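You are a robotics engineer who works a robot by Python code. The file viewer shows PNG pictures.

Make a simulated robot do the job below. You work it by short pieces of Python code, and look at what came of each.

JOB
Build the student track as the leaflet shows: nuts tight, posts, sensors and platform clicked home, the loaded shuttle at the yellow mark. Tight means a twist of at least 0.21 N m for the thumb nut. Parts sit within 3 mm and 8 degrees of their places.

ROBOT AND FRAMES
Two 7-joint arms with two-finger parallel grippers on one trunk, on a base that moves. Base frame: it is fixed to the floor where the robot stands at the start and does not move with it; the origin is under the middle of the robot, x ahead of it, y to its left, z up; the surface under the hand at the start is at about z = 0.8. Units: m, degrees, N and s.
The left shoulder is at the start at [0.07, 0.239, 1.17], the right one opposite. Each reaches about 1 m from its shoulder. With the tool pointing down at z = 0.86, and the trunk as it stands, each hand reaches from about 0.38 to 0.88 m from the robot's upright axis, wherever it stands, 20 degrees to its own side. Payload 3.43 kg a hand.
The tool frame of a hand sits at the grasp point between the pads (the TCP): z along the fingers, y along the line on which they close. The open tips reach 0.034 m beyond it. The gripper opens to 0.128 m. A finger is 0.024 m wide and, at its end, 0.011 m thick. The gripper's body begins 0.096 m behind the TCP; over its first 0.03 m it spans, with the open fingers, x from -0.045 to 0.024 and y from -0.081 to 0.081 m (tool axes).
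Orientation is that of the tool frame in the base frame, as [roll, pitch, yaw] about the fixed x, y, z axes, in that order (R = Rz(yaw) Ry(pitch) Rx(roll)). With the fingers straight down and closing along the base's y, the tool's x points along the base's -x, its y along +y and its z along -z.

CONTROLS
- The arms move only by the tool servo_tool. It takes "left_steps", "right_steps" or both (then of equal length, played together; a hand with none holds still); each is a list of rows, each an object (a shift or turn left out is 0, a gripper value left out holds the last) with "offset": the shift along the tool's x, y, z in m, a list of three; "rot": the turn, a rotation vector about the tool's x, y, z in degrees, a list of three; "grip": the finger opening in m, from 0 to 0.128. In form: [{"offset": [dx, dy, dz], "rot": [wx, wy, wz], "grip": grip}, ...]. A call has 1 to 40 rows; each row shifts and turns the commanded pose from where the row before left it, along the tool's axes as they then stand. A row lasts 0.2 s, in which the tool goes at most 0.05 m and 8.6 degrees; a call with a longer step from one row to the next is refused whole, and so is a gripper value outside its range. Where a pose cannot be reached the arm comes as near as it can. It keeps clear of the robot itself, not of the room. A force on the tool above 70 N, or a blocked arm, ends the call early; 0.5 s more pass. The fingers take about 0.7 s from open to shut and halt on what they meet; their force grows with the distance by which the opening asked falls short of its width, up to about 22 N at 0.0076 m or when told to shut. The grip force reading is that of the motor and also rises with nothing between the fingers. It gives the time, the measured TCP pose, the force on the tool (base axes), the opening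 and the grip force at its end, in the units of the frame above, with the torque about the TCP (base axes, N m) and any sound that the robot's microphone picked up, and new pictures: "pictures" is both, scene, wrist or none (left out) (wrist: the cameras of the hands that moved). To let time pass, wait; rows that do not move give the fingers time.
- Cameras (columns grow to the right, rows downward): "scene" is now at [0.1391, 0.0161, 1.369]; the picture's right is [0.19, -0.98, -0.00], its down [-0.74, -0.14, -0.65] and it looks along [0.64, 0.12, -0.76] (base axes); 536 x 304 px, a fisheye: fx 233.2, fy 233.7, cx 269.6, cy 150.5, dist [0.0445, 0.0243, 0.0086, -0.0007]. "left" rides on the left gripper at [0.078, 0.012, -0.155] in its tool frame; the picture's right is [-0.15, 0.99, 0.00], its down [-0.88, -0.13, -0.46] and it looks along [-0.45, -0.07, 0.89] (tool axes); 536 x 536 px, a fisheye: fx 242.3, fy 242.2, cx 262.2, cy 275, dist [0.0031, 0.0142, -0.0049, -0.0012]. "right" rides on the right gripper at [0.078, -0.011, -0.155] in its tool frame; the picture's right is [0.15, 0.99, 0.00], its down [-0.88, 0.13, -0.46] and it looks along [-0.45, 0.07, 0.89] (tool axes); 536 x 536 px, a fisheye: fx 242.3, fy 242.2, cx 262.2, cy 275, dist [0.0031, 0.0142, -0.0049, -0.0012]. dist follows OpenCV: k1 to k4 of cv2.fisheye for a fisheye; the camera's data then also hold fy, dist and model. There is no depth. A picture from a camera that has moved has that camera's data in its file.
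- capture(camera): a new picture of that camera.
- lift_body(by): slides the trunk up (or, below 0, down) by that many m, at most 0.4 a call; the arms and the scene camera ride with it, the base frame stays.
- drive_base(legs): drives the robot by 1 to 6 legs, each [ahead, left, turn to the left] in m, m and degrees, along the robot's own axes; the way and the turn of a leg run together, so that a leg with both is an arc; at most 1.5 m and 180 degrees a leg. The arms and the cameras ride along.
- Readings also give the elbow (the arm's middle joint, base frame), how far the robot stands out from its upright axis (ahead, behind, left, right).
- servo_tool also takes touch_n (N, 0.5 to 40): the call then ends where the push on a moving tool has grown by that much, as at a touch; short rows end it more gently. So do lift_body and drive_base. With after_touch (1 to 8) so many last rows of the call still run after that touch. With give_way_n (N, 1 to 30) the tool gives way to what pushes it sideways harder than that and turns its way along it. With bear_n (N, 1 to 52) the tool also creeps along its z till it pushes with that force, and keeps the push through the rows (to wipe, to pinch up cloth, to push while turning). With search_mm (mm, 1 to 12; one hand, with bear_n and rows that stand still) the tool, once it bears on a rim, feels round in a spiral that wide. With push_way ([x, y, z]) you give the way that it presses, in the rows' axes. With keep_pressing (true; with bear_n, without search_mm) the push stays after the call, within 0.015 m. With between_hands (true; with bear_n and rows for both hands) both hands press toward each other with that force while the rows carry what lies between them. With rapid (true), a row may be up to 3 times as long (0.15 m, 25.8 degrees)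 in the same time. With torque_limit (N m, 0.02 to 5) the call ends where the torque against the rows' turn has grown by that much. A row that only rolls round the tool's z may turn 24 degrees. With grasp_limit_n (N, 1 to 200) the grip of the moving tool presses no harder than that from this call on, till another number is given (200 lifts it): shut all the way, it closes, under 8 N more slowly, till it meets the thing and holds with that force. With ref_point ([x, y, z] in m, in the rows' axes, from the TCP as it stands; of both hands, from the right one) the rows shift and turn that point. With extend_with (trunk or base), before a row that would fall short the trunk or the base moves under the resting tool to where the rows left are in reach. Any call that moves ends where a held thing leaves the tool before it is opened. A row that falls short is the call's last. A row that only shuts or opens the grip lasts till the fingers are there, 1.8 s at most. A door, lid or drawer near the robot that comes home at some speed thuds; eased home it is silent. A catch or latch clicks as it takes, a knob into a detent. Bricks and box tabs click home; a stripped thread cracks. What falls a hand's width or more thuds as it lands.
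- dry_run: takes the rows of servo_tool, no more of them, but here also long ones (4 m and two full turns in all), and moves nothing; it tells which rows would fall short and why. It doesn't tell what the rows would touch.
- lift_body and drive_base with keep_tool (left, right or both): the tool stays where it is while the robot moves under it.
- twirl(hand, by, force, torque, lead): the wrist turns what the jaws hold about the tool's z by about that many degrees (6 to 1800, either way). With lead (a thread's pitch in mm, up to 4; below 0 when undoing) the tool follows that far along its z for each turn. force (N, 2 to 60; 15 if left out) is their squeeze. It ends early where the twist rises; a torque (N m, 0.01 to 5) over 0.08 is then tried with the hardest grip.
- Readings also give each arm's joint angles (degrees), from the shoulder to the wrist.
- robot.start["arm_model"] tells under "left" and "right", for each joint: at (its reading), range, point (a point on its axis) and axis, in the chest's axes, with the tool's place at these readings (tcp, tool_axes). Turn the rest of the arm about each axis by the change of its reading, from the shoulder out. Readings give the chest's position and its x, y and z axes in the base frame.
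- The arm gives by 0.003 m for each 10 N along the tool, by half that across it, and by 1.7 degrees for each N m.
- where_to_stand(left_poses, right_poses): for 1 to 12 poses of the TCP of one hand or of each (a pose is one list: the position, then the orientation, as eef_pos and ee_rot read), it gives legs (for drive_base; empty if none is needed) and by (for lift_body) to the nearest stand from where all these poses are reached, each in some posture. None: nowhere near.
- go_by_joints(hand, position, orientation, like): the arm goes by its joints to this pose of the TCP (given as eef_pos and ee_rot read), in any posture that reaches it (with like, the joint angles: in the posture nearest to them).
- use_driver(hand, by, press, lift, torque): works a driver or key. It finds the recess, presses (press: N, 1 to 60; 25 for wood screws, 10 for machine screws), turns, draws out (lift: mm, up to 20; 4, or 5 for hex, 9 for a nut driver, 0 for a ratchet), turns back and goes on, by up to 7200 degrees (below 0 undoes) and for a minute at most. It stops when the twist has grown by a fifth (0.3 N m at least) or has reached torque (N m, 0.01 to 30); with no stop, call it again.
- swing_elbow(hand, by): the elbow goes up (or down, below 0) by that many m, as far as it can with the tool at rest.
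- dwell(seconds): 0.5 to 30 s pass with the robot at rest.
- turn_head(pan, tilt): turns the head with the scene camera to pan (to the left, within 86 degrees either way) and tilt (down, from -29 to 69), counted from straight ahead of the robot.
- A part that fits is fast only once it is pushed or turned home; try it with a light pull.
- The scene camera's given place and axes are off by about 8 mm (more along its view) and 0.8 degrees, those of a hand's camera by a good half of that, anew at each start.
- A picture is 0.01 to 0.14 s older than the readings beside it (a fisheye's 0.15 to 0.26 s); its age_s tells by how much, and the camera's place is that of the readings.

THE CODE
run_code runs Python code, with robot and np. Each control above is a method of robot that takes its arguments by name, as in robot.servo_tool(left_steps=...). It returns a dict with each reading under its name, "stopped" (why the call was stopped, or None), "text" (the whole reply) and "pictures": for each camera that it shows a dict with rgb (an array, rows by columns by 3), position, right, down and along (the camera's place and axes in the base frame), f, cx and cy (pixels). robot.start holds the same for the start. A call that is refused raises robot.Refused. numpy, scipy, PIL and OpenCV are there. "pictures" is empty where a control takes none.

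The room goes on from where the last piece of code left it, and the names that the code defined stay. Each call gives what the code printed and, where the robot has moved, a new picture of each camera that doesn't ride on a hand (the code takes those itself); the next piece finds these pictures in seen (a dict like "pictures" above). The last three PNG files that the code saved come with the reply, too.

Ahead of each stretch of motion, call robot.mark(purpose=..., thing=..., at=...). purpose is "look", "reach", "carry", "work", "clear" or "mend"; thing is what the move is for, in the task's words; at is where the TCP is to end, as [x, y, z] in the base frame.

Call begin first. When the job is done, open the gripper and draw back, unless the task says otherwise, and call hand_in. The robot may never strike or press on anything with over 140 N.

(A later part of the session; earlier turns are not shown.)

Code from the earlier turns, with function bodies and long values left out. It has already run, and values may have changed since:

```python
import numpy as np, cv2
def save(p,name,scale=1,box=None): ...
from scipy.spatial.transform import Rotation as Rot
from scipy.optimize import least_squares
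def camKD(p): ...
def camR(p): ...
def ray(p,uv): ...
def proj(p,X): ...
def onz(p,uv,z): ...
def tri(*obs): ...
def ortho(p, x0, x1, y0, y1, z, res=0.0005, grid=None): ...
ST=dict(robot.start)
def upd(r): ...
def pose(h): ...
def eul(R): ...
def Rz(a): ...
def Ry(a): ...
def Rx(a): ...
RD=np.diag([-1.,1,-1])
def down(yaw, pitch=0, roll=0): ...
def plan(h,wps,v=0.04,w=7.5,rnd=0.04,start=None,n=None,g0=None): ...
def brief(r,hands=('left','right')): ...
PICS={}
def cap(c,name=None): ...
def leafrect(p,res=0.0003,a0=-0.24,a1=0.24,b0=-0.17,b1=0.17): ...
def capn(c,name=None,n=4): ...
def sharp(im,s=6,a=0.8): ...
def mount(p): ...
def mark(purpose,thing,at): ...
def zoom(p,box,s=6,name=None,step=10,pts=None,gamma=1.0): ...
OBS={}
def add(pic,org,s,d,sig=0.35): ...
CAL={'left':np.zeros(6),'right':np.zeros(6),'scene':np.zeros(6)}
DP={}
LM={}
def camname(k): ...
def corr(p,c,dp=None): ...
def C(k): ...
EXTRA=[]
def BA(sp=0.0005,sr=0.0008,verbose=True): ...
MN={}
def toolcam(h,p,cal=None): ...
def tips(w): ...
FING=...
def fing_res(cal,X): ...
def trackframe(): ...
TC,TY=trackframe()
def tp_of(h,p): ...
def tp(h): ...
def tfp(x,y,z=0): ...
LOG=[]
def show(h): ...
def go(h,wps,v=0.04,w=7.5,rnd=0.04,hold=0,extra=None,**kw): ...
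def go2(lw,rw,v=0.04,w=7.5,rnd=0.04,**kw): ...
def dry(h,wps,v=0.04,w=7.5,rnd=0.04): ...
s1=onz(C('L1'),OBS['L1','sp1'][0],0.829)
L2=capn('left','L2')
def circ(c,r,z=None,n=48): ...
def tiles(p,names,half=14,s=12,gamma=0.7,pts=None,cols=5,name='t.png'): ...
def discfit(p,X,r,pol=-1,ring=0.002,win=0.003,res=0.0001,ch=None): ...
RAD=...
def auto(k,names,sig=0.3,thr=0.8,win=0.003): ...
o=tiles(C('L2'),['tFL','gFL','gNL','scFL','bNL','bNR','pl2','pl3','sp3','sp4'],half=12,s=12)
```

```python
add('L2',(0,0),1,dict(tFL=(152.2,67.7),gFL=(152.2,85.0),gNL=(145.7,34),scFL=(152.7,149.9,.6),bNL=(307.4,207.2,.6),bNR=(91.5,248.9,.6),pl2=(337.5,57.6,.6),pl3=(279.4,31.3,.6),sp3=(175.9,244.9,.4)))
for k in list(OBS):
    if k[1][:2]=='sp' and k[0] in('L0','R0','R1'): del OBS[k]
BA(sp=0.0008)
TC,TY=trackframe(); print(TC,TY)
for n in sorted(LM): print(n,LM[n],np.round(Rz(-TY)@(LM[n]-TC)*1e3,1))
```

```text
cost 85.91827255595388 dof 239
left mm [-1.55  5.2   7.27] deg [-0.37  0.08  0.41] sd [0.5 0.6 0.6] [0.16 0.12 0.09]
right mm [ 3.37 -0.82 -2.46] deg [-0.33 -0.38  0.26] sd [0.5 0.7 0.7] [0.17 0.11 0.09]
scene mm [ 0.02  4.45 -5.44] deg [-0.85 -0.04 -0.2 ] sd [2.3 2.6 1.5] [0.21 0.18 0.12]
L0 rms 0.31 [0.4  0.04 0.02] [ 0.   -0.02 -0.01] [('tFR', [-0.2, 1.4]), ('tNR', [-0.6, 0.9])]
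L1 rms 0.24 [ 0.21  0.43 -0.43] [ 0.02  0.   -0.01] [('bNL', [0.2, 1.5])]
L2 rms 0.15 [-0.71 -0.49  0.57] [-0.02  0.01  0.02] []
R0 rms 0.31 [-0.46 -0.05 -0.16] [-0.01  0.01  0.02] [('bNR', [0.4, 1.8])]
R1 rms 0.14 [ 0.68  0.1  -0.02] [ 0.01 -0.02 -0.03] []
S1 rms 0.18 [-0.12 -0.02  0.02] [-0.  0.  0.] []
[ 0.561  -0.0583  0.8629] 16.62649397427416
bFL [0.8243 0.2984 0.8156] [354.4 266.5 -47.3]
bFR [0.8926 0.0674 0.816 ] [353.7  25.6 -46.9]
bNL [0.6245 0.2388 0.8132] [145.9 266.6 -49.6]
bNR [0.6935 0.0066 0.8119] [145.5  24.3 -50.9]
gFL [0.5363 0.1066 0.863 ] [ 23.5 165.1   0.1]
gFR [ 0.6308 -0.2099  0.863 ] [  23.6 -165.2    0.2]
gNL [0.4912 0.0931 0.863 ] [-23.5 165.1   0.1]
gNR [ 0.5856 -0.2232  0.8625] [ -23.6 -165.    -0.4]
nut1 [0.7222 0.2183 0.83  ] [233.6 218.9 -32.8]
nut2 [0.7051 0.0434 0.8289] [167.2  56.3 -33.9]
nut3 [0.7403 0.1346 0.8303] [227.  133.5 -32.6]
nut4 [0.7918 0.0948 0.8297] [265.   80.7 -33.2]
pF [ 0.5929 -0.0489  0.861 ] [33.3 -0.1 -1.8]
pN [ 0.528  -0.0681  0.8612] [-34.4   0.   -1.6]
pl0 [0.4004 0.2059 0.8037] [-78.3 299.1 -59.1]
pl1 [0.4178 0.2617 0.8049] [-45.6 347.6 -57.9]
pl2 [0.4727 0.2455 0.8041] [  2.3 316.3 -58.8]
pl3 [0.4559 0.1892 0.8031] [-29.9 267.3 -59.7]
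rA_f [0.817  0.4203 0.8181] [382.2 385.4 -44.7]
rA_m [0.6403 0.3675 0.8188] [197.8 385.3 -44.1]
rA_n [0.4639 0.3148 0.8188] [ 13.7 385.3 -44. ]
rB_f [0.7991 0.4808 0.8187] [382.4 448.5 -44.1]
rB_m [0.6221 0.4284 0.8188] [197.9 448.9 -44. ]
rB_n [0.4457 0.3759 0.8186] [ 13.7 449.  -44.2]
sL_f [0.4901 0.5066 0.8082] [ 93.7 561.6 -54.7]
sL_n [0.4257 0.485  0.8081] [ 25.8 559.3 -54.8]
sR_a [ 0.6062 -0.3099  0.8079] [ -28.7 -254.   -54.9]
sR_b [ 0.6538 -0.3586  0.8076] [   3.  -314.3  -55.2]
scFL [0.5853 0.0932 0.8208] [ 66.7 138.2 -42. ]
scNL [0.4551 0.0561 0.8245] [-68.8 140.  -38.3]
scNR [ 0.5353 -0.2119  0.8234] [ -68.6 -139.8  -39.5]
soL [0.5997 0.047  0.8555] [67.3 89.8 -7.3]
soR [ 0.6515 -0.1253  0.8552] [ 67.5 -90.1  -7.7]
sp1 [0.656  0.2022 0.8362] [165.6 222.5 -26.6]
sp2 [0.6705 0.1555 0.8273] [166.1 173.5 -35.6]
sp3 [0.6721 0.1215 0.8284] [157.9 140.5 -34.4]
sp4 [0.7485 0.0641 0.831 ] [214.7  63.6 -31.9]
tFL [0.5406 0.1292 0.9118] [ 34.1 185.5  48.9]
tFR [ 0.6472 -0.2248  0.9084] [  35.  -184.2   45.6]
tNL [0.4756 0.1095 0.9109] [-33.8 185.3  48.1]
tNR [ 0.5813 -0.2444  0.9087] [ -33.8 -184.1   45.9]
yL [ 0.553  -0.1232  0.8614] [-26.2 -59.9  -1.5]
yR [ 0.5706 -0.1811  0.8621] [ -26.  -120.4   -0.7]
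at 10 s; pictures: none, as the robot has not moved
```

```python
def tool_from(h,q):   # q: corrected camera
    tc=toolcam(h,q); R=camR(q)@camR(tc).T; return q['position']-R@tc['position'],R
def ang(R): return np.round(Rot.from_matrix(R@RD.T).as_euler('xyz',degrees=True),2)
def trk(X): return np.round((np.array(X)-TC)@Rz(TY)*1e3,1)
def gof(h,start,wps,v=0.04,w=7.5,rnd=0.04,hold=0,extra=None,**kw):
    rows=plan(h,wps,v,w,rnd,start=start)+[{}]*hold+(extra or [])
    r=upd(robot.servo_tool(**{h+'_steps':rows},**kw)); brief(r,[h]); show(h); return r
st=tool_from('left',C('L2')); print(st[0],ang(st[1]))
SP={n:onz(C('L2'),OBS['L2',n][0],0.8302) for n in('sp1','sp2','sp3','sp4')}; print(SP)
s1=SP['sp1']
gof('left',st,[((s1[0],s1[1],0.8515),down(TY))],v=0.015)
L3=capn('left','L3')
zoom(L3,(200,190,330,310),8,'a.png',gamma=0.6,pts=proj(C('L3'),np.r_[circ(s1,.008),circ(s1,.008,.8145)]))
```

```text
[0.6569 0.2024 0.8825] [-0.1  -0.26 16.58]
{'sp1': array([0.6581, 0.2025, 0.8302]), 'sp2': array([0.6692, 0.1559, 0.8302]), 'sp3': array([0.6715, 0.1221, 0.8302]), 'sp4': array([0.7492, 0.0636, 0.8302])}
t 11.1 stopped: None {"left joints allow a turn about the tool's z of": [60.0, -280.0]}
  left [0.6567, 0.2026, 0.8525] [-179.8, 0.0, -163.4] F [0.2, 0.2, -1.4] T [0.01, 0.03, 0.0] g 0.036 0.2 q [87.5, 35.1, -98.3, 90.5, -92.3, 80.0, -107.7]
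  true left [0.6589 0.2028 0.852 ] [-0.05 -0.1  16.62] trk [168.6 222.2 -10.9]
at 11 s; pictures: scene, a.png
```

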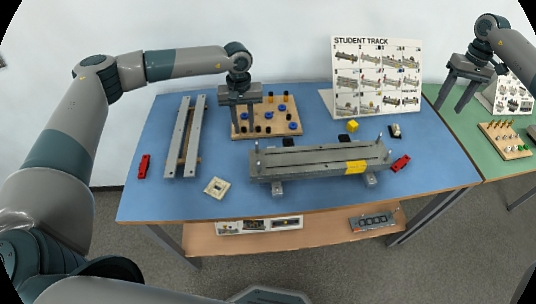

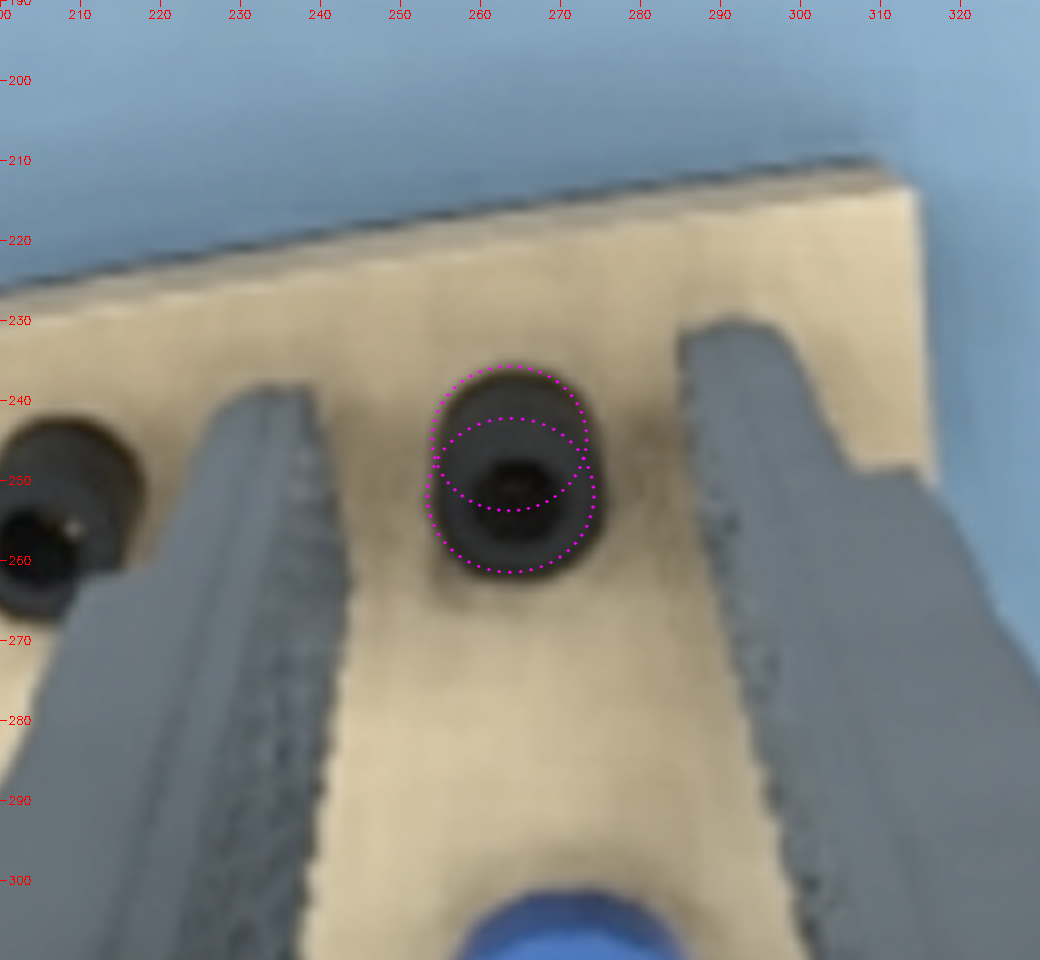

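```python
def grip(h,g,**kw):
    r=upd(robot.servo_tool(**{h+'_steps':[{'grip':g}]},**kw)); brief(r,[h]); return r
auto('L3',['rA_m','rB_m','rA_n','nut1','nut2','soL','sp1','sp4'])
grip('left',0.0)
L3g=capn('left','L3g')
t,R=tp('left'); tgt=tfp(.034,.185); tgt[2]=0.974
mark('carry','spacer',(tgt[0],tgt[1],0.901))
go('left',[((t[0],t[1],0.90),None),((0.60,0.165,0.974),None),(tgt,down(TY))],v=0.03)
L4=capn('left','L4'); save(L4,'l.png',2)
zoom(L4,(200,150,330,290),8,'a.png',gamma=0.6,pts=proj(C('L4'),np.r_[circ(tfp(.034,.185),.004),circ(tfp(.034,.185,.048),.003)]))
```

```text
L3 rA_m [431.8 256.5] [ 0.6 -0.1] 0.95 
  L3 rB_m [473.6 250.4] [ 0.7 -0.1] 0.96 
  L3 rA_n [428.   61.7] [1.5 0. ] 0.98 
  L3 nut1 [271.6 320. ] [0.2 0.5] 0.98 
  L3 nut2 [ 95.8 279.3] [0.2 1.4] 0.98 
  L3 soL [ 66.3 172.1] [0.7 2. ] 0.76 REJ
  L3 sp1 [264.6 252.8] [0.2 0.6] 0.97 
  L3 sp4 [119.3 319.4] [0.  1.4] 0.92 
t 11.6 stopped: None {'left_mean force': [0.12, -0.23, -0.26], 'right_mean force': [-0.28, -0.16, 0.13], "left joints allow a turn about the tool's z of": [60.0, -280.0]}
  left [0.6588, 0.2021, 0.8538] [-179.8, -0.1, -163.4] F [0.8, -0.2, 0.8] T [0.03, -0.03, 0.0] g 0.0169 21.9 q [87.5, 35.0, -98.3, 90.4, -92.2, 80.1, -107.6]
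t 13.9 stopped: None {"left joints allow a turn about the tool's z of": [80.0, -260.0]}
  left [0.5403, 0.1262, 0.975] [-179.8, 0.0, -163.3] F [0.5, 0.1, 0.9] T [0.0, 0.01, -0.04] g 0.0169 21.2 q [98.2, 34.1, -93.7, 113.5, -83.6, 88.0, -84.2]
  true left [0.5419 0.1274 0.9748] [-0.06  0.02 16.68] trk [ 34.9 183.4 111.9]
at 14 s; pictures: scene, l.png, a.png
```

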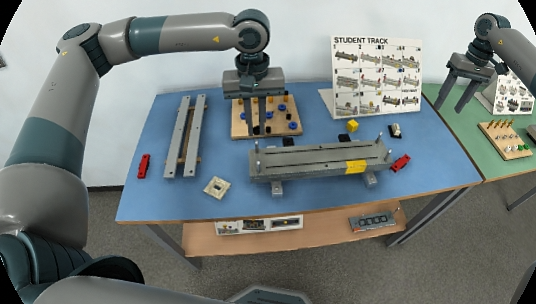

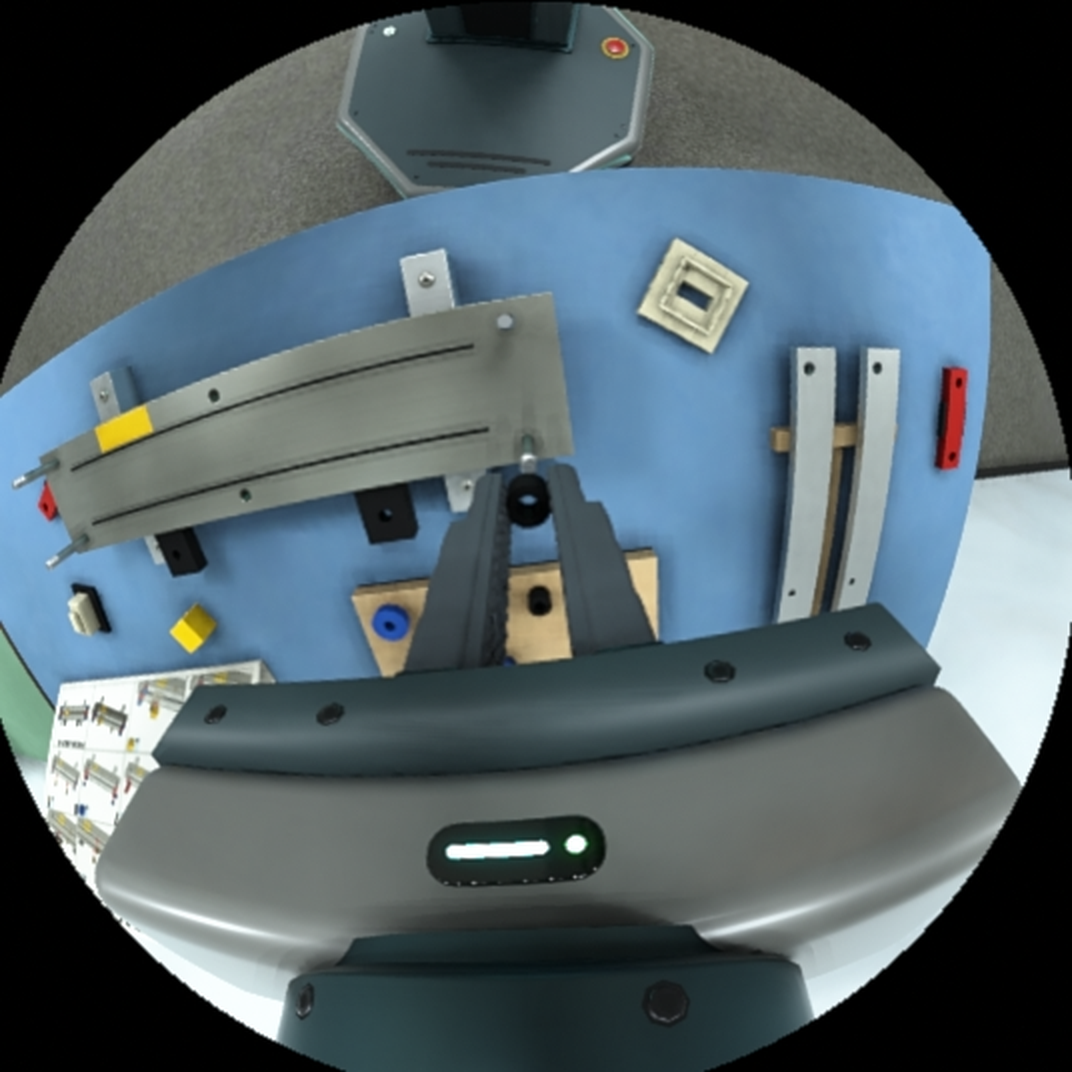

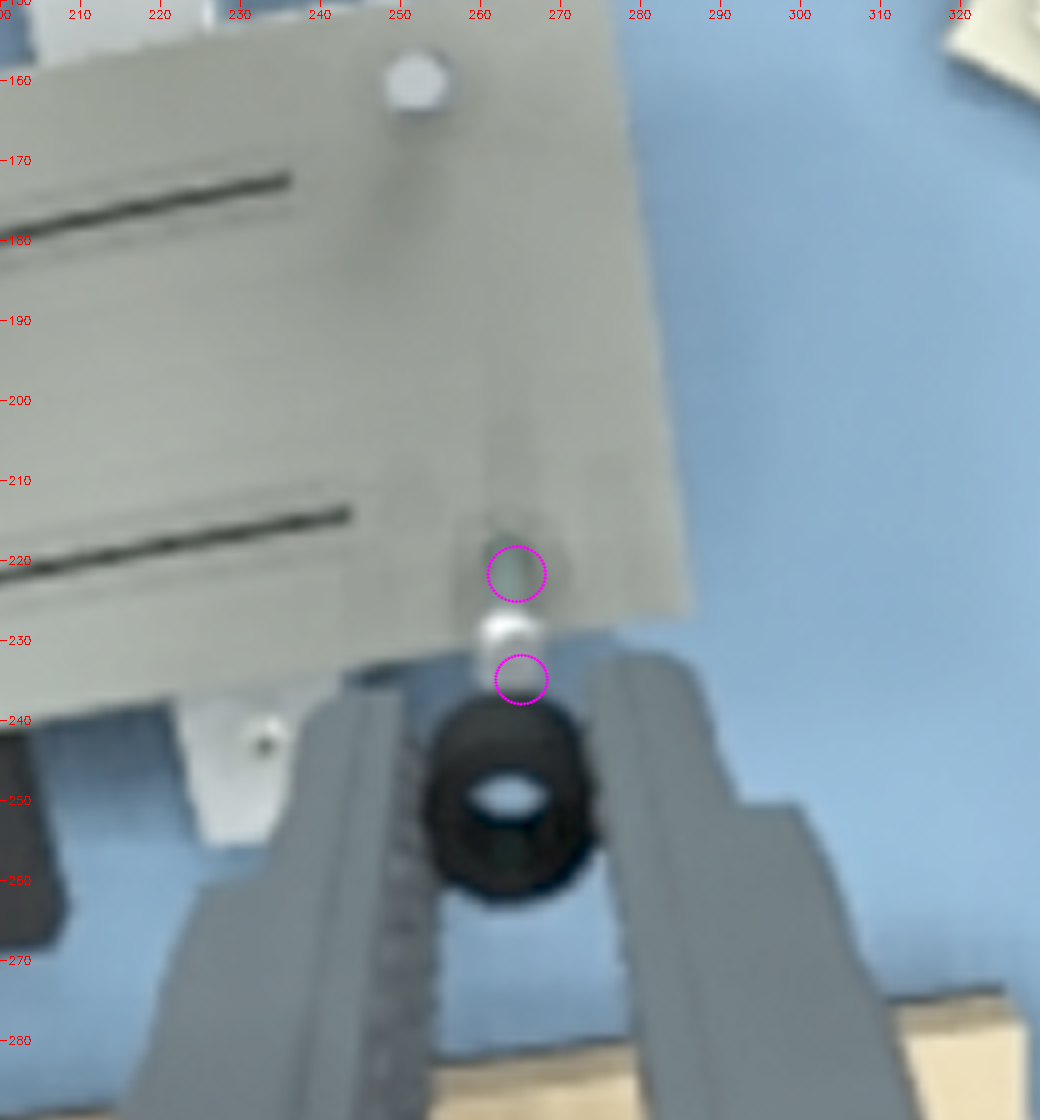

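```python
def tmplfit(p,X,fn,half=0.005,win=0.003,res=0.0001,ch=None,yaw=None):
    Rr=Rz(TY if yaw is None else yaw)
    n=int((half+win)/res); a=np.arange(-n,n+1)*res
    G=X+np.stack(np.broadcast_arrays(a[:,None],a[None,:],0.),-1)@Rr.T; uv=proj(p,G).astype(np.float32)
    g=p['rgb'].astype(np.float32); g=g.mean(2) if ch is None else g@np.array(ch,np.float32)
    I=cv2.remap(g,uv[...,0],uv[...,1],cv2.INTER_CUBIC)
    m=int(half/res); b=np.arange(-m,m+1)*res; px=np.linalg.norm(X-p['position'])/p['f']
    T=cv2.GaussianBlur(fn(b[:,None]+0*b[None,:],b[None,:]+0*b[:,None]).astype(np.float32),(0,0),0.65*px/res,borderType=cv2.BORDER_REPLICATE)
    cc=cv2.matchTemplate(I,T,cv2.TM_CCOEFF_NORMED); i,j=np.unravel_index(np.nanargmax(cc),cc.shape)
    Y=X+Rr@np.array([a[i+m],a[j+m],0]); return proj(p,Y),Y,float(cc[i,j])
def findlm(p,n,win=0.003):
    if n[0]=='g':
        s=1 if n[2]=='L' else -1
        return tmplfit(p,LM[n],lambda x,y:-1.*((abs(x)<.001)&(s*y<0)),win=win)
    if n in('yL','yR'):
        s=1 if n=='yL' else -1
        return tmplfit(p,LM[n],lambda x,y:1.*((x<0)&(s*y<0)),win=win,ch=(.5,.5,-1))
    return discfit(p,LM[n],RAD[n],win=win)
def auto(k,names,sig=0.3,thr=0.85,win=0.003,quiet=False):
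    p=C(k)
    for n in names:
        if np.hypot(*(proj(p,LM[n])-[268,268]))>255 and k[0]!='S': continue
        uv,Y,c=findlm(p,n,win)
        if not quiet: print(' ',k,n,np.round(uv,1),np.round((Y-LM[n])*1e3,1)[:2],'%.2f'%c,'' if c>thr else 'REJ')
        if c>thr: OBS[k,n]=(uv,sig)
G4=['gFL','gNL','gFR','gNR']
for k in('L0','R0','R1','L1','L2'):
    auto(k,[n for n in G4+['yL','yR'] if (k,n) in OBS or k=='L1'],quiet=True)
auto('L4',G4+['yL','yR','pF','pN','soL','soR','rA_n','rB_n','rA_m','rB_m','sL_n','sL_f','nut2'])
add('L4',(200,150),8,dict(tNL=(415,82,.3)))
for k in list(OBS):
    if k[1][:2]=='sp': del OBS[k]
def trackmodel(cal,X):
    g=np.array([X[n] for n in('gFL','gFR','gNL','gNR')]); c=g.mean(0); ey=(g[0]+g[2]-g[1]-g[3]); Rr=Rz(np.degrees(np.arctan2(-ey[0],ey[1])))
    r=[(g[:,2]-c[2])/.0001]
    T=(np.array([X[n] for n in('tFL','tFR','tNL','tNR')])-c)@Rr; m=np.abs(T).mean(0)
    r.append(((T-m*np.array([[1,1,1],[1,-1,1],[-1,1,1],[-1,-1,1]]))/.0001).ravel())
    return np.concatenate(r)
EXTRA[:]=[fing_res,trackmodel]
BA(sp=0.0008)
TC,TY=trackframe(); print(TC,TY)
for n in sorted(LM):
    if n[0] in 'gtyp' or n[:2]=='so': print(n,LM[n],trk(LM[n]))
```

```text
L4 gFL [244.  214.3] [-1.2 -1.6] 0.98 
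  L4 gNL [236.4 172.6] [-1.2 -1.7] 0.99 
  L4 gFR [ 45.8 261.6] [-0.1 -3.2] 0.97 
  L4 gNR [ 35.6 234.5] [-0.4 -3.2] 0.94 
  L4 yL [ 76.3 215.2] [-0.7 -2.4] 0.98 
  L4 yR [ 50.6 225.9] [-0.9 -2.8] 0.97 
  L4 pF [122.1 246.5] [-1.1 -2.1] 0.93 
  L4 pN [106.5 197.2] [-1.  -2.2] 0.91 
  L4 soL [190.6 258.4] [ 0.4 -3. ] 0.65 REJ
  L4 soR [ 87.7 276.8] [-0.6 -2.5] 0.96 
  L4 rA_n [404.1 183.8] [-1.8 -1.2] 0.98 
  L4 rB_n [438.2 183.6] [-1.9 -0.9] 0.99 
  L4 rA_m [395.5 296.1] [-1.5 -1.3] 0.97 
  L4 rB_m [425.5 290.3] [-1.5 -1. ] 0.98 
  L4 sL_n [479.  190.9] [-1.8 -0.4] 0.98 
  L4 sL_f [475.7 227.8] [-2.  -0.5] 0.96 
  L4 nut2 [194.3 312.6] [-0.4 -1.3] 0.98 
cost 110.06451252923318 dof 299
left mm [-1.72  5.26  7.4 ] deg [-0.35  0.13  0.41] sd [0.3 0.4 0.6] [0.11 0.08 0.07]
right mm [ 3.48 -0.72 -2.59] deg [-0.3  -0.41  0.24] sd [0.4 0.6 0.7] [0.14 0.09 0.08]
scene mm [ 0.45  4.12 -6.03] deg [-0.9  -0.07 -0.23] sd [2.3 2.4 1.4] [0.2  0.17 0.1 ]
L0 rms 0.41 [ 0.26 -0.07  0.46] [-0.01 -0.01 -0.  ] [('tFR', [-1.2, 1.7]), ('tNR', [-1.3, 1.5])]
L1 rms 0.25 [ 0.15  0.21 -0.45] [ 0.03  0.01 -0.  ] [('bNL', [0.2, 1.5])]
L2 rms 0.17 [-0.76 -0.55  0.35] [-0.03  0.02  0.02] []
L3 rms 0.06 [-0.8  -0.61  0.49] [-0.01  0.01  0.01] []
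L4 rms 0.08 [ 1.14  1.25 -0.83] [ 0.02 -0.02 -0.03] []
R0 rms 0.30 [-0.59 -0.28  0.09] [-0.01  0.02  0.03] [('bNR', [0.4, 1.7])]
R1 rms 0.15 [ 0.72  0.07 -0.15] [ 0.   -0.02 -0.04] []
S1 rms 0.19 [-0.12 -0.03  0.03] [-0.  0.  0.] []
[ 0.5611 -0.0586  0.8626] 16.66382442774856
gFL [0.5363 0.1064 0.8626] [ 23.5 165.2  -0. ]
gFR [ 0.6312 -0.2103  0.8626] [  23.6 -165.4    0. ]
gNL [0.4912 0.0929 0.8626] [-23.5 165.2  -0. ]
gNR [ 0.5858 -0.2236  0.8626] [ -23.6 -165.1   -0. ]
pF [ 0.5929 -0.0491  0.8606] [33.2 -0.  -2. ]
pN [ 0.5281 -0.0683  0.8609] [-34.4   0.2  -1.6]
pl0 [0.4001 0.2058 0.8034] [-78.4 299.5 -59.2]
pl1 [0.4175 0.2617 0.8046] [-45.7 348.  -58. ]
pl2 [0.4725 0.2455 0.8036] [  2.3 316.7 -59. ]
pl3 [0.4557 0.1891 0.8027] [-29.9 267.6 -59.9]
soL [0.5998 0.0469 0.8551] [67.3 90.  -7.5]
soR [ 0.6515 -0.1255  0.8549] [ 67.4 -90.   -7.6]
tFL [0.5404 0.1286 0.9104] [ 33.9 185.3  47.9]
tFR [ 0.6467 -0.2264  0.9104] [  33.9 -185.3   47.8]
tNL [0.4755 0.1092 0.9104] [-33.9 185.3  47.9]
tNR [ 0.5818 -0.2459  0.9104] [ -33.9 -185.3   47.8]
yL [ 0.5532 -0.1233  0.861 ] [-26.1 -59.7  -1.5]
yR [ 0.5707 -0.1817  0.8617] [ -26.1 -120.6   -0.8]
at 14 s; pictures: none, as the robot has not moved
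```

```python
def intool(h,uv,z): return onz(toolcam(h,PICS['L0' if h=='left' else 'R0']),uv,z)
st3=tool_from('left',C('L3')); st=tool_from('left',C('L4')); print(st3[0],ang(st3[1]),st[0],trk(st[0]),ang(st[1]))
zb=st3[0][2]-0.8143; print('bottom at tool z',zb)
c=intool('left',(263.4,249.6),zb-0.008); print(c)
tc=toolcam('left',L4)
zoom(L4,(240,215,290,275),16,'a.png',gamma=0.5,step=5,pts=proj(tc,np.r_[circ(c,.008,zb),circ(c,.008,zb-.016),circ(c,.0045,zb),circ(c,.0045,zb-.016)]))
print(trk(st[0]+st[1]@np.array([c[0],c[1],zb])))
```

```text
[0.6581 0.2022 0.8524] [-0.07 -0.09 16.63] [0.5431 0.1287 0.974 ] [ 36.5 184.6 111.4] [-0.05 -0.   16.65]
bottom at tool z 0.03812350736758541
[-0.0003 -0.0004  0.0301]
[ 36.8 184.1  73.3]
at 14 s; pictures: a.png
```

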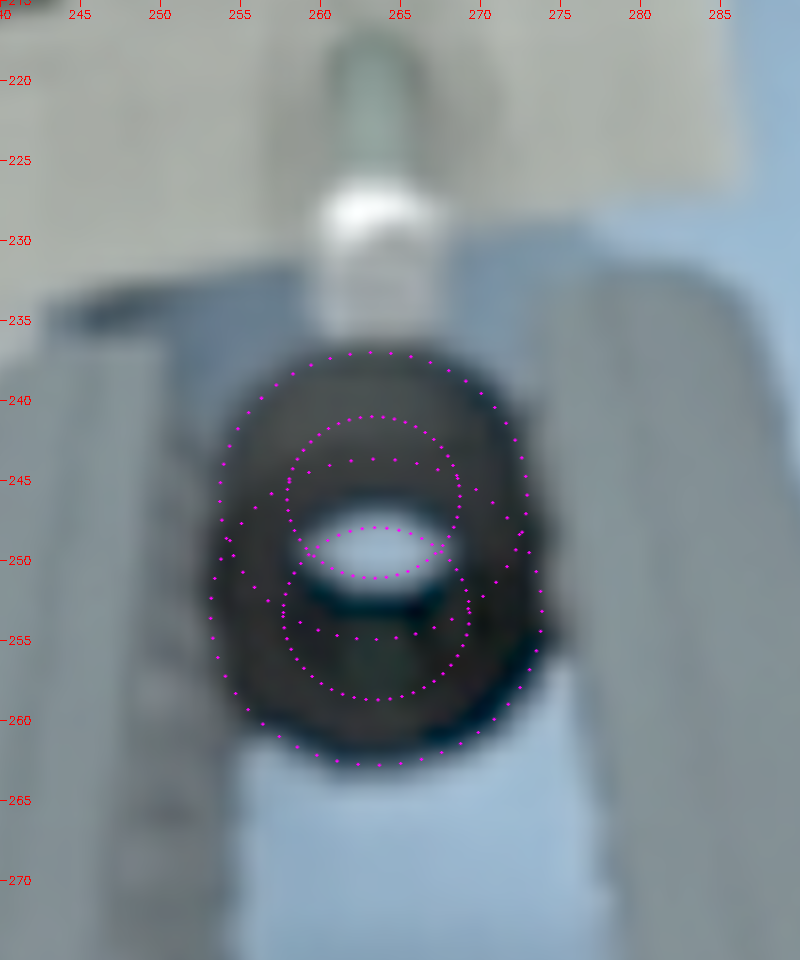

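```python
def tcp_for(X,R,c): return np.array(X)-R@np.array(c)
Rd=down(TY); cb=np.array([c[0],c[1],zb])
mark('carry','spacer',tcp_for(LM['tFL']-[0,0,.0478],Rd,cb))
r=gof('left',st,[(tcp_for(LM['tFL']+[0,0,.008],Rd,cb),Rd),(tcp_for(LM['tFL']-[0,0,.0478+.003],Rd,cb),Rd)],v=0.005,rnd=0.004,touch_n=4)
L5=capn('left','L5'); zoom(L5,(180,150,350,300),6,'a.png',gamma=0.6)
```

```text
t 16.1 stopped: stopped in row 8 (left hand): the force on the tool changed by as much as was asked; the commanded pose now lies on the row's line, as far along as the tool got {"left joints allow a turn about the tool's z of": [80.0, -260.0], 'stopped in row 8 (left hand)': "the force on the tool changed by as much as was asked; the commanded pose now lies on the row's line, as far along as the tool got"}
  left [0.5369, 0.1291, 0.9488] [-179.8, -0.1, -163.4] F [-0.9, 0.0, 0.3] T [-0.01, 0.02, 0.01] g 0.0169 22.1 q [96.4, 34.3, -95.5, 114.5, -86.2, 85.9, -83.6]
  true left [0.5381 0.129  0.9476] [-0.02  0.04 16.52] trk [ 31.8 186.3  85.1]
at 16 s; pictures: scene, a.png
```

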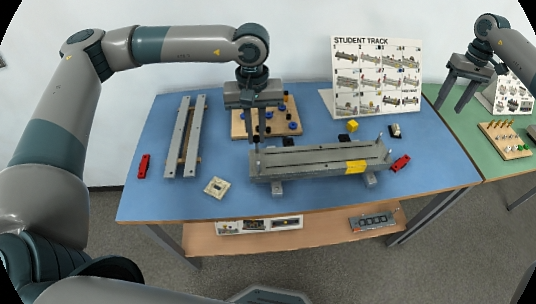

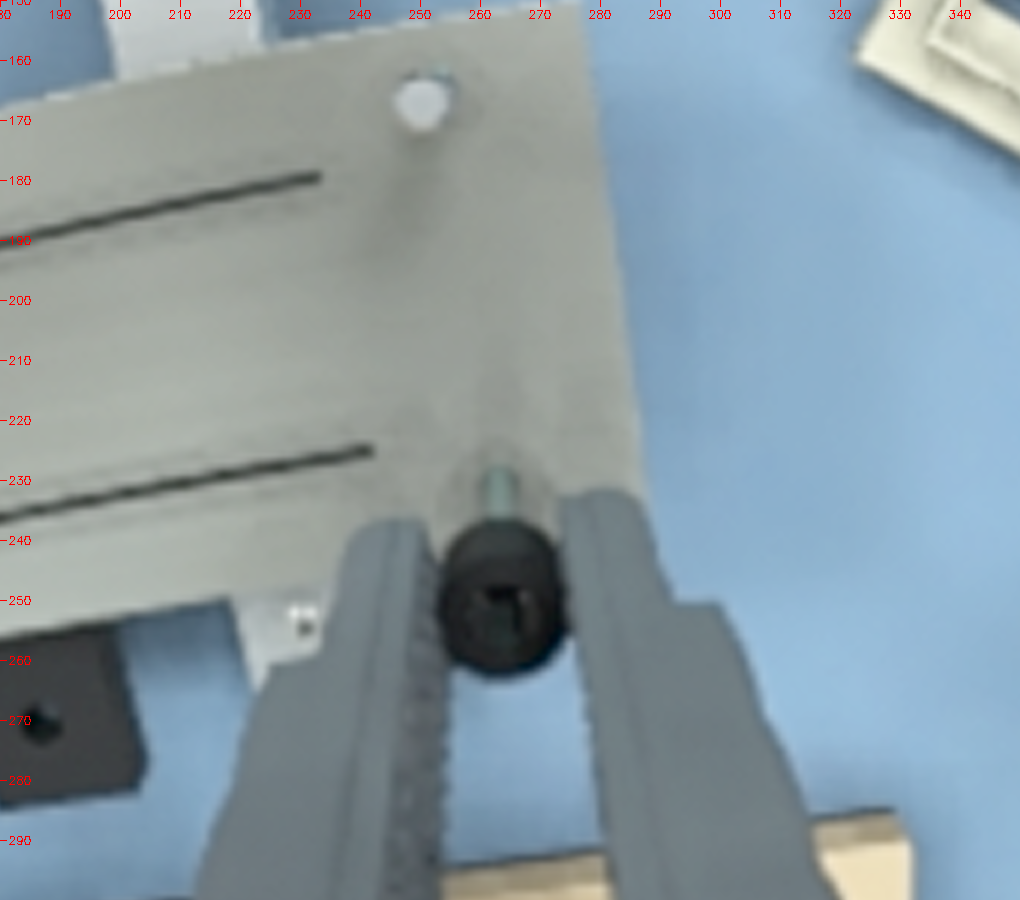

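```python
def resect(k,names,win=0.005,thr=0.85,quiet=True,keep=True):
    h=camname(k); DP[k]=np.zeros(6)
    for it,w_ in enumerate((win,0.0012)):
        for n in names: OBS.pop((k,n),None)
        auto(k,names,win=w_,thr=thr,quiet=quiet or it==0)
        ns=[n for (kk,n) in OBS if kk==k and n in LM]; X=np.array([LM[n] for n in ns]); UV=np.array([OBS[k,n][0] for n in ns]); SG=np.array([OBS[k,n][1] for n in ns])
        def f(d):
            e=((proj(corr(PICS[k],CAL[h],d),X)-UV)/SG[:,None]*1.5).ravel()
            return np.r_[np.sign(e)*np.sqrt(2*(np.sqrt(1+e*e)-1)),d/np.r_[[.001]*3,[.0008]*3]]
        s=least_squares(f,DP[k]+1e-6,x_scale=1e-3); DP[k]=s.x
    e=proj(C(k),X)-UV; st=tool_from(h,C(k))
    print(k,'n',len(ns),'rms %.2f'%np.sqrt((e**2).mean()),'dp',np.round(DP[k][:3]*1e3,1),np.round(np.degrees(DP[k][3:]),2),[(n,np.round(a,1).tolist()) for n,a in zip(ns,e) if np.hypot(*a)>0.6],'tool',st[0],trk(st[0]),ang(st[1]))
    return st
TRK=G4+['yL','yR','pF','pN']; RL=['rA_n','rB_n','rA_m','rB_m','sL_n','sL_f']
st=resect('L5',TRK+RL+['soL','soR'])
print(trk(st[0]+st[1]@cb))
zoom(L5,(240,215,290,275),16,'a.png',gamma=0.5,step=5,pts=np.r_[proj(tc,np.r_[circ(c,.008,zb),circ(c,.008,zb-.016)]),proj(C('L5'),np.r_[circ(LM['tFL'],.004,.8626),circ(LM['tFL'],.003)])])
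```

```text
L5 n 13 rms 0.11 dp [-0.  -0.8  0.4] [-0.02  0.01  0.07] [] tool [0.5381 0.1282 0.948 ] [ 31.5 185.6  85.4] [-0.04  0.06 16.6 ]
[ 31.8 185.2  47.3]
at 16 s; pictures: a.png
```

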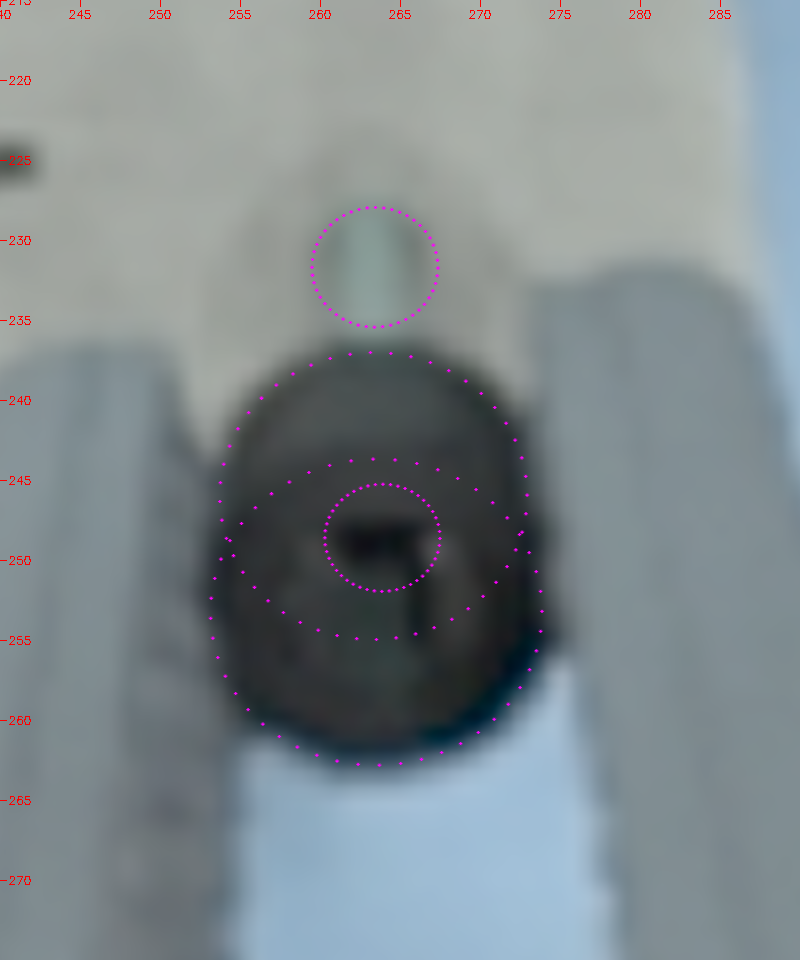

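```python
print('L3g reported',tp_of('left',L3g)[0],ang(tp_of('left',L3g)[1]))
def shift(h,d,R,n=1,**kw):
    o=R.T@np.array(d)/n
    r=upd(robot.servo_tool(**{h+'_steps':[{'offset':[float(a) for a in o]}]*n},**kw)); brief(r,[h]); return r
d=LM['tFL']-(st[0]+st[1]@cb); d[2]=0.0008
shift('left',d,st[1])
capn('left','L6'); st=resect('L6',TRK+RL+['soL','soR']); e=LM['tFL']-(st[0]+st[1]@cb); print(e)
```

```text
L3g reported [0.6582 0.2035 0.8522] [ 0.06  0.05 16.65]
t 16.6 stopped: None {"left joints allow a turn about the tool's z of": [80.0, -260.0]}
  left [0.5383, 0.129, 0.9486] [-179.8, -0.1, -163.3] F [-0.7, -0.1, -0.3] T [0.0, 0.02, -0.04] g 0.0169 21.9 q [96.5, 34.3, -95.5, 114.2, -86.1, 86.0, -83.9]
L6 n 14 rms 0.15 dp [-0.7 -0.4 -0.5] [-0.01  0.01 -0.01] [] tool [0.5384 0.1285 0.9481] [ 31.9 185.8  85.5] [-0.05  0.12 16.63]
[0.0016 0.0005 0.0005]
at 17 s; pictures: scene
```

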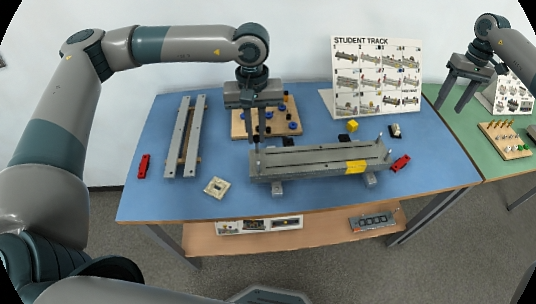

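```python
d=e.copy(); d[2]=0.0003
shift('left',d,st[1])
capn('left','L7'); st=resect('L7',TRK+RL+['soL','soR']); e=LM['tFL']-(st[0]+st[1]@cb); print(e)
if np.hypot(*e[:2])<0.0009:
    r=gof('left',st,[(st[0]+[0,0,0.8626-0.003+zb-st[0][2]],None)],v=0.005,touch_n=5)
    capn('left','L8'); st=resect('L8',TRK+RL+['soL','soR']); print(trk(st[0]+st[1]@cb)); zoom(PICS['L8'],(180,150,350,300),6,'a.png',gamma=0.6)
```

```text
t 17.1 stopped: None {"left joints allow a turn about the tool's z of": [80.0, -260.0]}
  left [0.5403, 0.1287, 0.9487] [-179.8, -0.1, -163.4] F [-0.3, -0.4, -1.0] T [-0.01, -0.02, -0.01] g 0.0169 22.1 q [96.5, 34.3, -95.4, 113.9, -86.0, 86.0, -84.2]
L7 n 15 rms 0.11 dp [-0.9 -0.8  0.4] [ 0.05  0.03 -0.01] [] tool [0.5401 0.1291 0.9492] [ 33.7 185.9  86.6] [-0.09  0.03 16.66]
[-0.0001 -0.0001 -0.0007]
t 18.7 stopped: stopped in row 6 (left hand): the force on the tool changed by as much as was asked; the commanded pose now lies on the row's line, as far along as the tool got {"left joints allow a turn about the tool's z of": [80.0, -260.0], 'stopped in row 6 (left hand)': "the force on the tool changed by as much as was asked; the commanded pose now lies on the row's line, as far along as the tool got"}
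  left [0.5393, 0.1281, 0.9374] [-179.8, -0.1, -163.4] F [0.0, -0.1, 0.8] T [-0.02, 0.06, 0.01] g 0.0169 22.2 q [95.2, 34.3, -95.8, 113.9, -87.4, 85.5, -84.0]
  true left [0.5412 0.1288 0.9367] [ 0.05  0.08 16.59] trk [ 34.7 185.3  74.1]
L8 n 13 rms 0.14 dp [0.3 0.1 0.2] [-0.05 -0.    0.06] [] tool [0.5414 0.1288 0.9368] [ 34.9 185.2  74.3] [ 0.01  0.09 16.65]
[ 35.2 184.8  36.1]
at 19 s; pictures: scene, a.png
```

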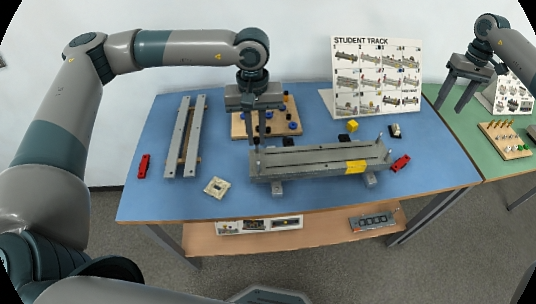

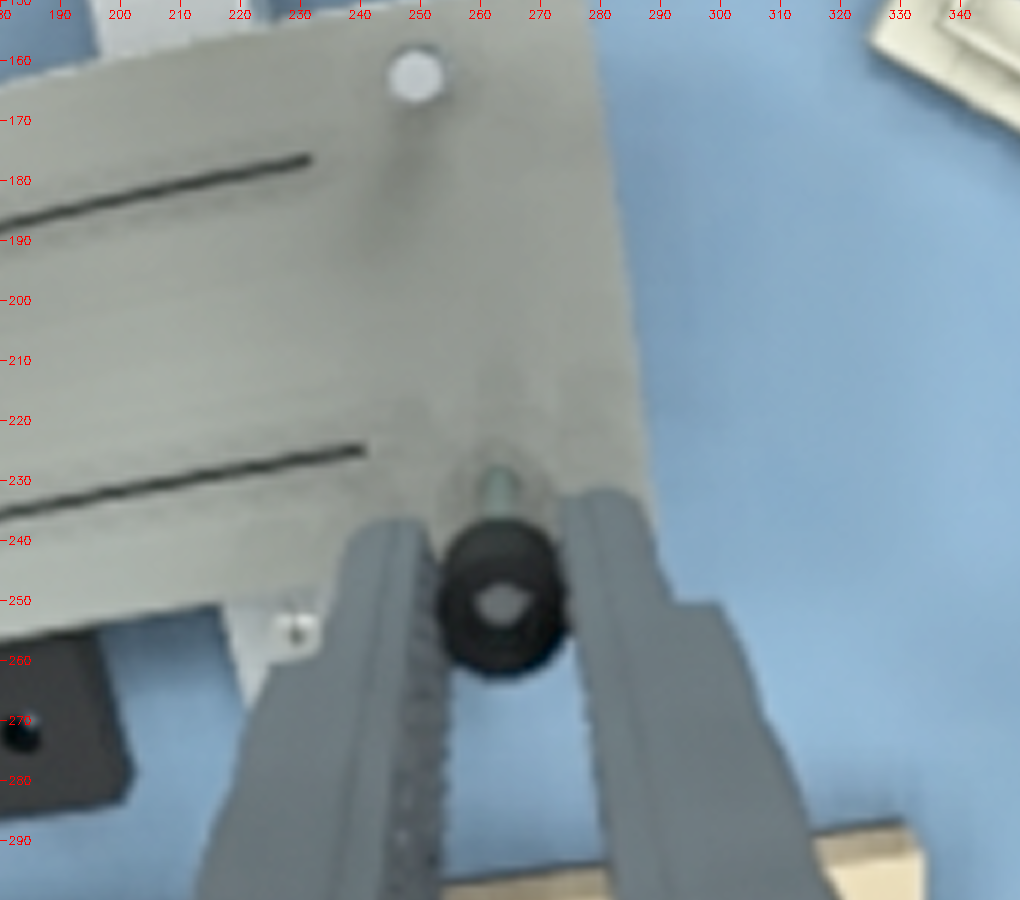

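```python
AM=robot.start['arm_model']
def fk(h,q,jac=False):
    m=AM[h]; R=np.eye(3); t=np.zeros(3); ax=[];pt_=[]
    for a,p_,q0,qq in zip(m['axis'],m['point'],m['at'],q):
        a=np.array(a)/np.linalg.norm(a);p_=np.array(p_); ax.append(R@a);pt_.append(R@p_+t)
        Ri=Rot.from_rotvec(a*np.radians(qq-q0)).as_matrix(); t=t+R@(p_-Ri@p_); R=R@Ri
    X=R@np.array(m['tcp'])+t; Rt=R@np.array(m['tool_axes']).T
    Cc=np.array(robot.start['chest axes']).T; c0=np.array(robot.start['chest position'])
    if jac: return np.array([np.r_[Cc@np.cross(a,X-p_),Cc@a] for a,p_ in zip(ax,pt_)]).T
    return c0+Cc@X,Cc@Rt
QQ={'L0':[105.3,43.3,-71.7,101.6,-72.0,115.2,-115.8],'L1':[98.7,36.3,-93.8,97.2,-83.0,90.6,-103.1],'L2':[90.1,35.6,-97.6,91.8,-90.6,82.1,-107.1],'L3':[87.5,35.1,-98.3,90.5,-92.3,80.0,-107.7],'L4':[98.2,34.1,-93.7,113.5,-83.6,88.0,-84.2],'L5':[96.4,34.3,-95.5,114.5,-86.2,85.9,-83.6],'L6':[96.5,34.3,-95.5,114.2,-86.1,86.0,-83.9],'L7':[96.5,34.3,-95.4,113.9,-86.0,86.0,-84.2],'L8':[95.2,34.3,-95.8,113.9,-87.4,85.5,-84.0]}
for k,q in QQ.items():
    X,R=fk('left',q); T,Rt=tool_from('left',C(k)); print(k,'true-fk',np.round((T-X)*1e3,1),np.round(np.degrees(Rot.from_matrix(Rt@R.T).as_rotvec()),2),'reading-true',np.round((PICS[k]['tool'][0]-T)*1e3,1))
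print(np.round(fk('left',QQ['L8'],True)[:3]*np.radians(0.1)*1e3,2)); print(ST['chest position'],ST['chest axes'],ST['robot x, y, heading'])
```

```text
L0 true-fk [ 5.9  0.8 -3.9] [-0.04  0.3   0.05] reading-true [-1.9 -0.4  0. ]
L1 true-fk [ 5.3 -0.1 -5.1] [ 0.08  0.23 -0.01] reading-true [-1.7 -1.5  0.4]
L2 true-fk [ 4.  -0.8 -4.5] [ 0.02  0.28 -0.05] reading-true [ 0.6 -0.1  0.6]
L3 true-fk [ 4.2 -0.8 -3.5] [0.12 0.16 0.09] reading-true [-1.4  0.4  0.1]
L4 true-fk [ 6.4  0.8 -4.6] [ 0.05  0.19 -0.07] reading-true [-2.8 -2.5  1. ]
L5 true-fk [ 4.6 -0.2 -4.5] [0.1  0.31 0.03] reading-true [-1.2  0.9  0.8]
L6 true-fk [ 3.2 -0.7 -5.4] [0.01 0.37 0.05] reading-true [-0.1  0.5  0.5]
L7 true-fk [ 3.3  0.  -5. ] [0.11 0.26 0.09] reading-true [ 0.2 -0.4 -0.5]
L8 true-fk [ 4.5 -0.9 -4.3] [ 0.09  0.29 -0.06] reading-true [-2.1 -0.7  0.6]
[[ 0.4   0.19  0.21 -0.6  -0.4  -0.08  0.  ]
 [-0.    0.77 -0.39 -0.15 -0.08  0.4  -0.  ]
 [ 0.81  0.02  0.62 -0.03 -0.   -0.    0.  ]]
[0.0055, -0.0012, 1.1692] [[1.0, 0.0, -0.0046], [0.0, 1.0, 0.0008], [0.0046, -0.0008, 1.0]] [0.002, -0.0003, 0.0]
at 19 s; pictures: none, as the robot has not moved
```

```python
e=LM['tFL']-(st[0]+st[1]@cb); e[2]=0
p1=st[0]+e*1.1
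rows=plan('left',[(p1+[0,0,0.0005],None)],start=st,n=1)+plan('left',[(np.r_[p1[:2],0.8626-0.003+zb],None)],v=0.005,start=(p1+[0,0,0.0005],st[1]))
r=upd(robot.servo_tool(left_steps=rows,touch_n=7)); brief(r,['left'])
capn('left','L9'); st=resect('L9',TRK+RL+['soL','soR']); print(trk(st[0]+st[1]@cb)); zoom(PICS['L9'],(180,150,350,300),6,'a.png',gamma=0.6)
```

```text
t 21.2 stopped: None {"left joints allow a turn about the tool's z of": [80.0, -250.0]}
  left [0.5398, 0.128, 0.8983] [-179.8, 0.0, -163.4] F [-0.2, -0.6, 2.3] T [-0.01, -0.01, 0.01] g 0.0169 21.9 q [91.7, 34.2, -97.4, 114.1, -91.6, 83.3, -83.5]
L9 n 12 rms 0.12 dp [ 0.  -0.2  1. ] [-0.05  0.01  0.07] [] tool [0.5399 0.1289 0.9002] [ 33.4 185.8  37.7] [-0.09 -0.06 16.65]
[ 33.8 185.3  -0.5]
at 21 s; pictures: scene, a.png
```

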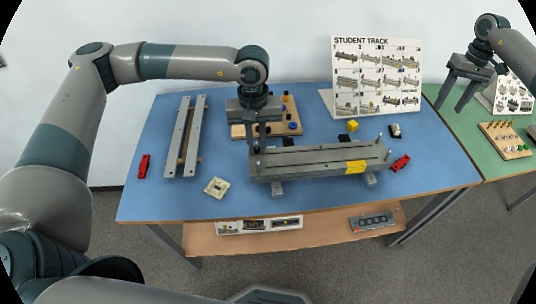

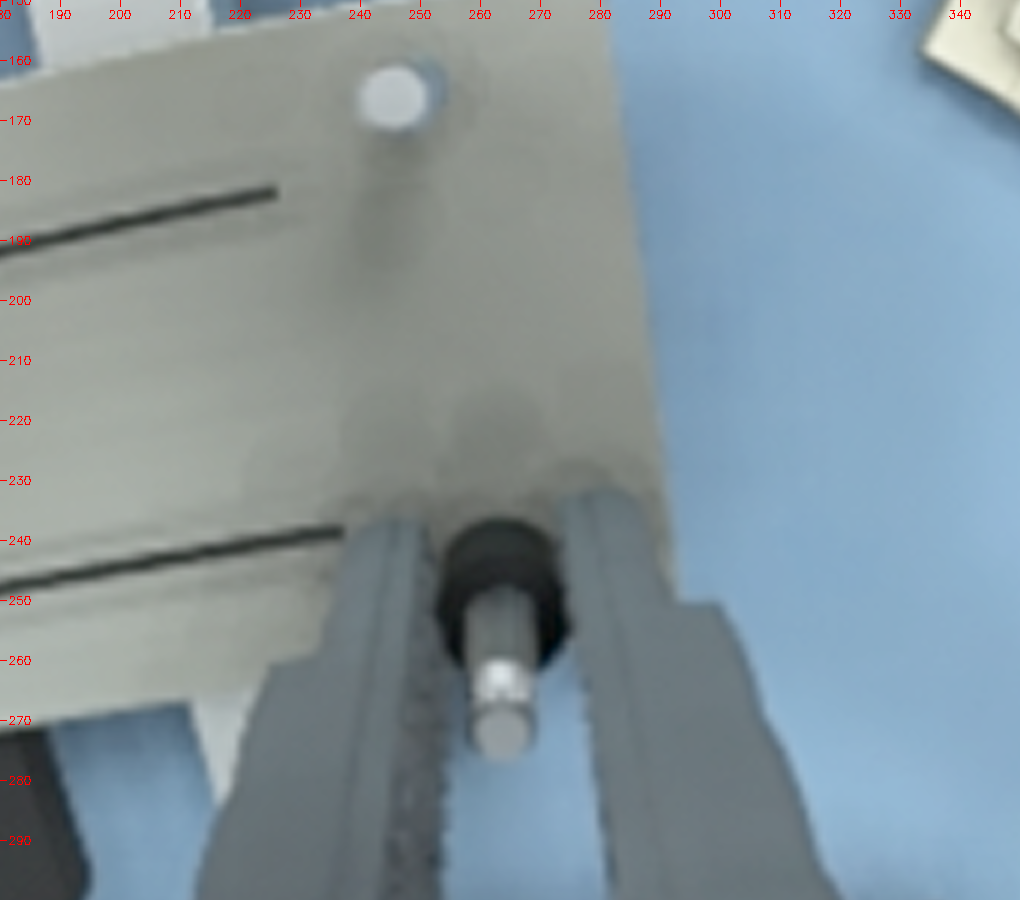

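```python
def rows_go(h,rows,**kw):
    r=upd(robot.servo_tool(**{h+'_steps':rows},**kw)); brief(r,[h]); return r
def up(p,z): return np.array([p[0],p[1],z])
def gop(h,st,wps,v=0.035,w=7.5,rnd=0.03,g0=None,**kw):
    return rows_go(h,plan(h,wps,v,w,rnd,start=st,g0=g0),**kw)
mark('clear','spacer',up(st[0],0.965))
grip('left',0.026)
s=SP['sp2']; mark('reach','spacer',up(s,0.852))
gop('left',st,[(up(st[0],0.975),None,0.026),(up(s,0.94),Rd,0.0245),(up(s,0.874),Rd,0.0245)],rnd=0.02)
BRD=['nut1','nut2','nut3','nut4']
capn('left','L10'); st=resect('L10',TRK+RL+BRD+['soL'])
uv,Y,cc=discfit(C('L10'),s,.0047); print(uv,Y,Y-s,cc, Y-st[0])
zoom(PICS['L10'],(180,190,350,330),6,'a.png',gamma=0.6,pts=proj(C('L10'),np.r_[circ(s,.0085),circ(s,.0085,.8145),circ(SP['sp3'],.0085)]))
```

```text
t 21.8 stopped: None {'left_mean force': [-1.11, 4.61, 3.83], 'right_mean force': [0.12, -0.03, 0.2], "left joints allow a turn about the tool's z of": [80.0, -250.0]}
  left [0.5386, 0.1321, 0.8989] [179.7, -0.1, -163.5] F [-1.3, 6.6, 3.8] T [0.11, 0.06, -0.1] g 0.0243 0.0 q [91.8, 34.2, -97.5, 114.0, -91.5, 83.6, -83.7]
t 24.3 stopped: None {"left joints allow a turn about the tool's z of": [60.0, -270.0]}
  left [0.6683, 0.1573, 0.8713] [-180.0, 0.0, -163.3] F [-0.1, 0.1, -0.3] T [0.01, 0.02, 0.0] g 0.0248 0.1 q [89.6, 29.6, -98.1, 87.4, -90.0, 81.5, -105.6]
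L10 n 4 rms 0.14 dp [-1.8  0.1  2. ] [ 0.04  0.02 -0.03] [] tool [0.6686 0.157  0.873 ] [164.8 175.7  10.4] [-0.08  0.08 16.62]
[262.8263 244.3385] [0.6692 0.1562 0.8302] [0.     0.0003 0.    ] 0.9552986025810242 [ 0.0006 -0.0008 -0.0428]
at 24 s; pictures: scene, a.png
```

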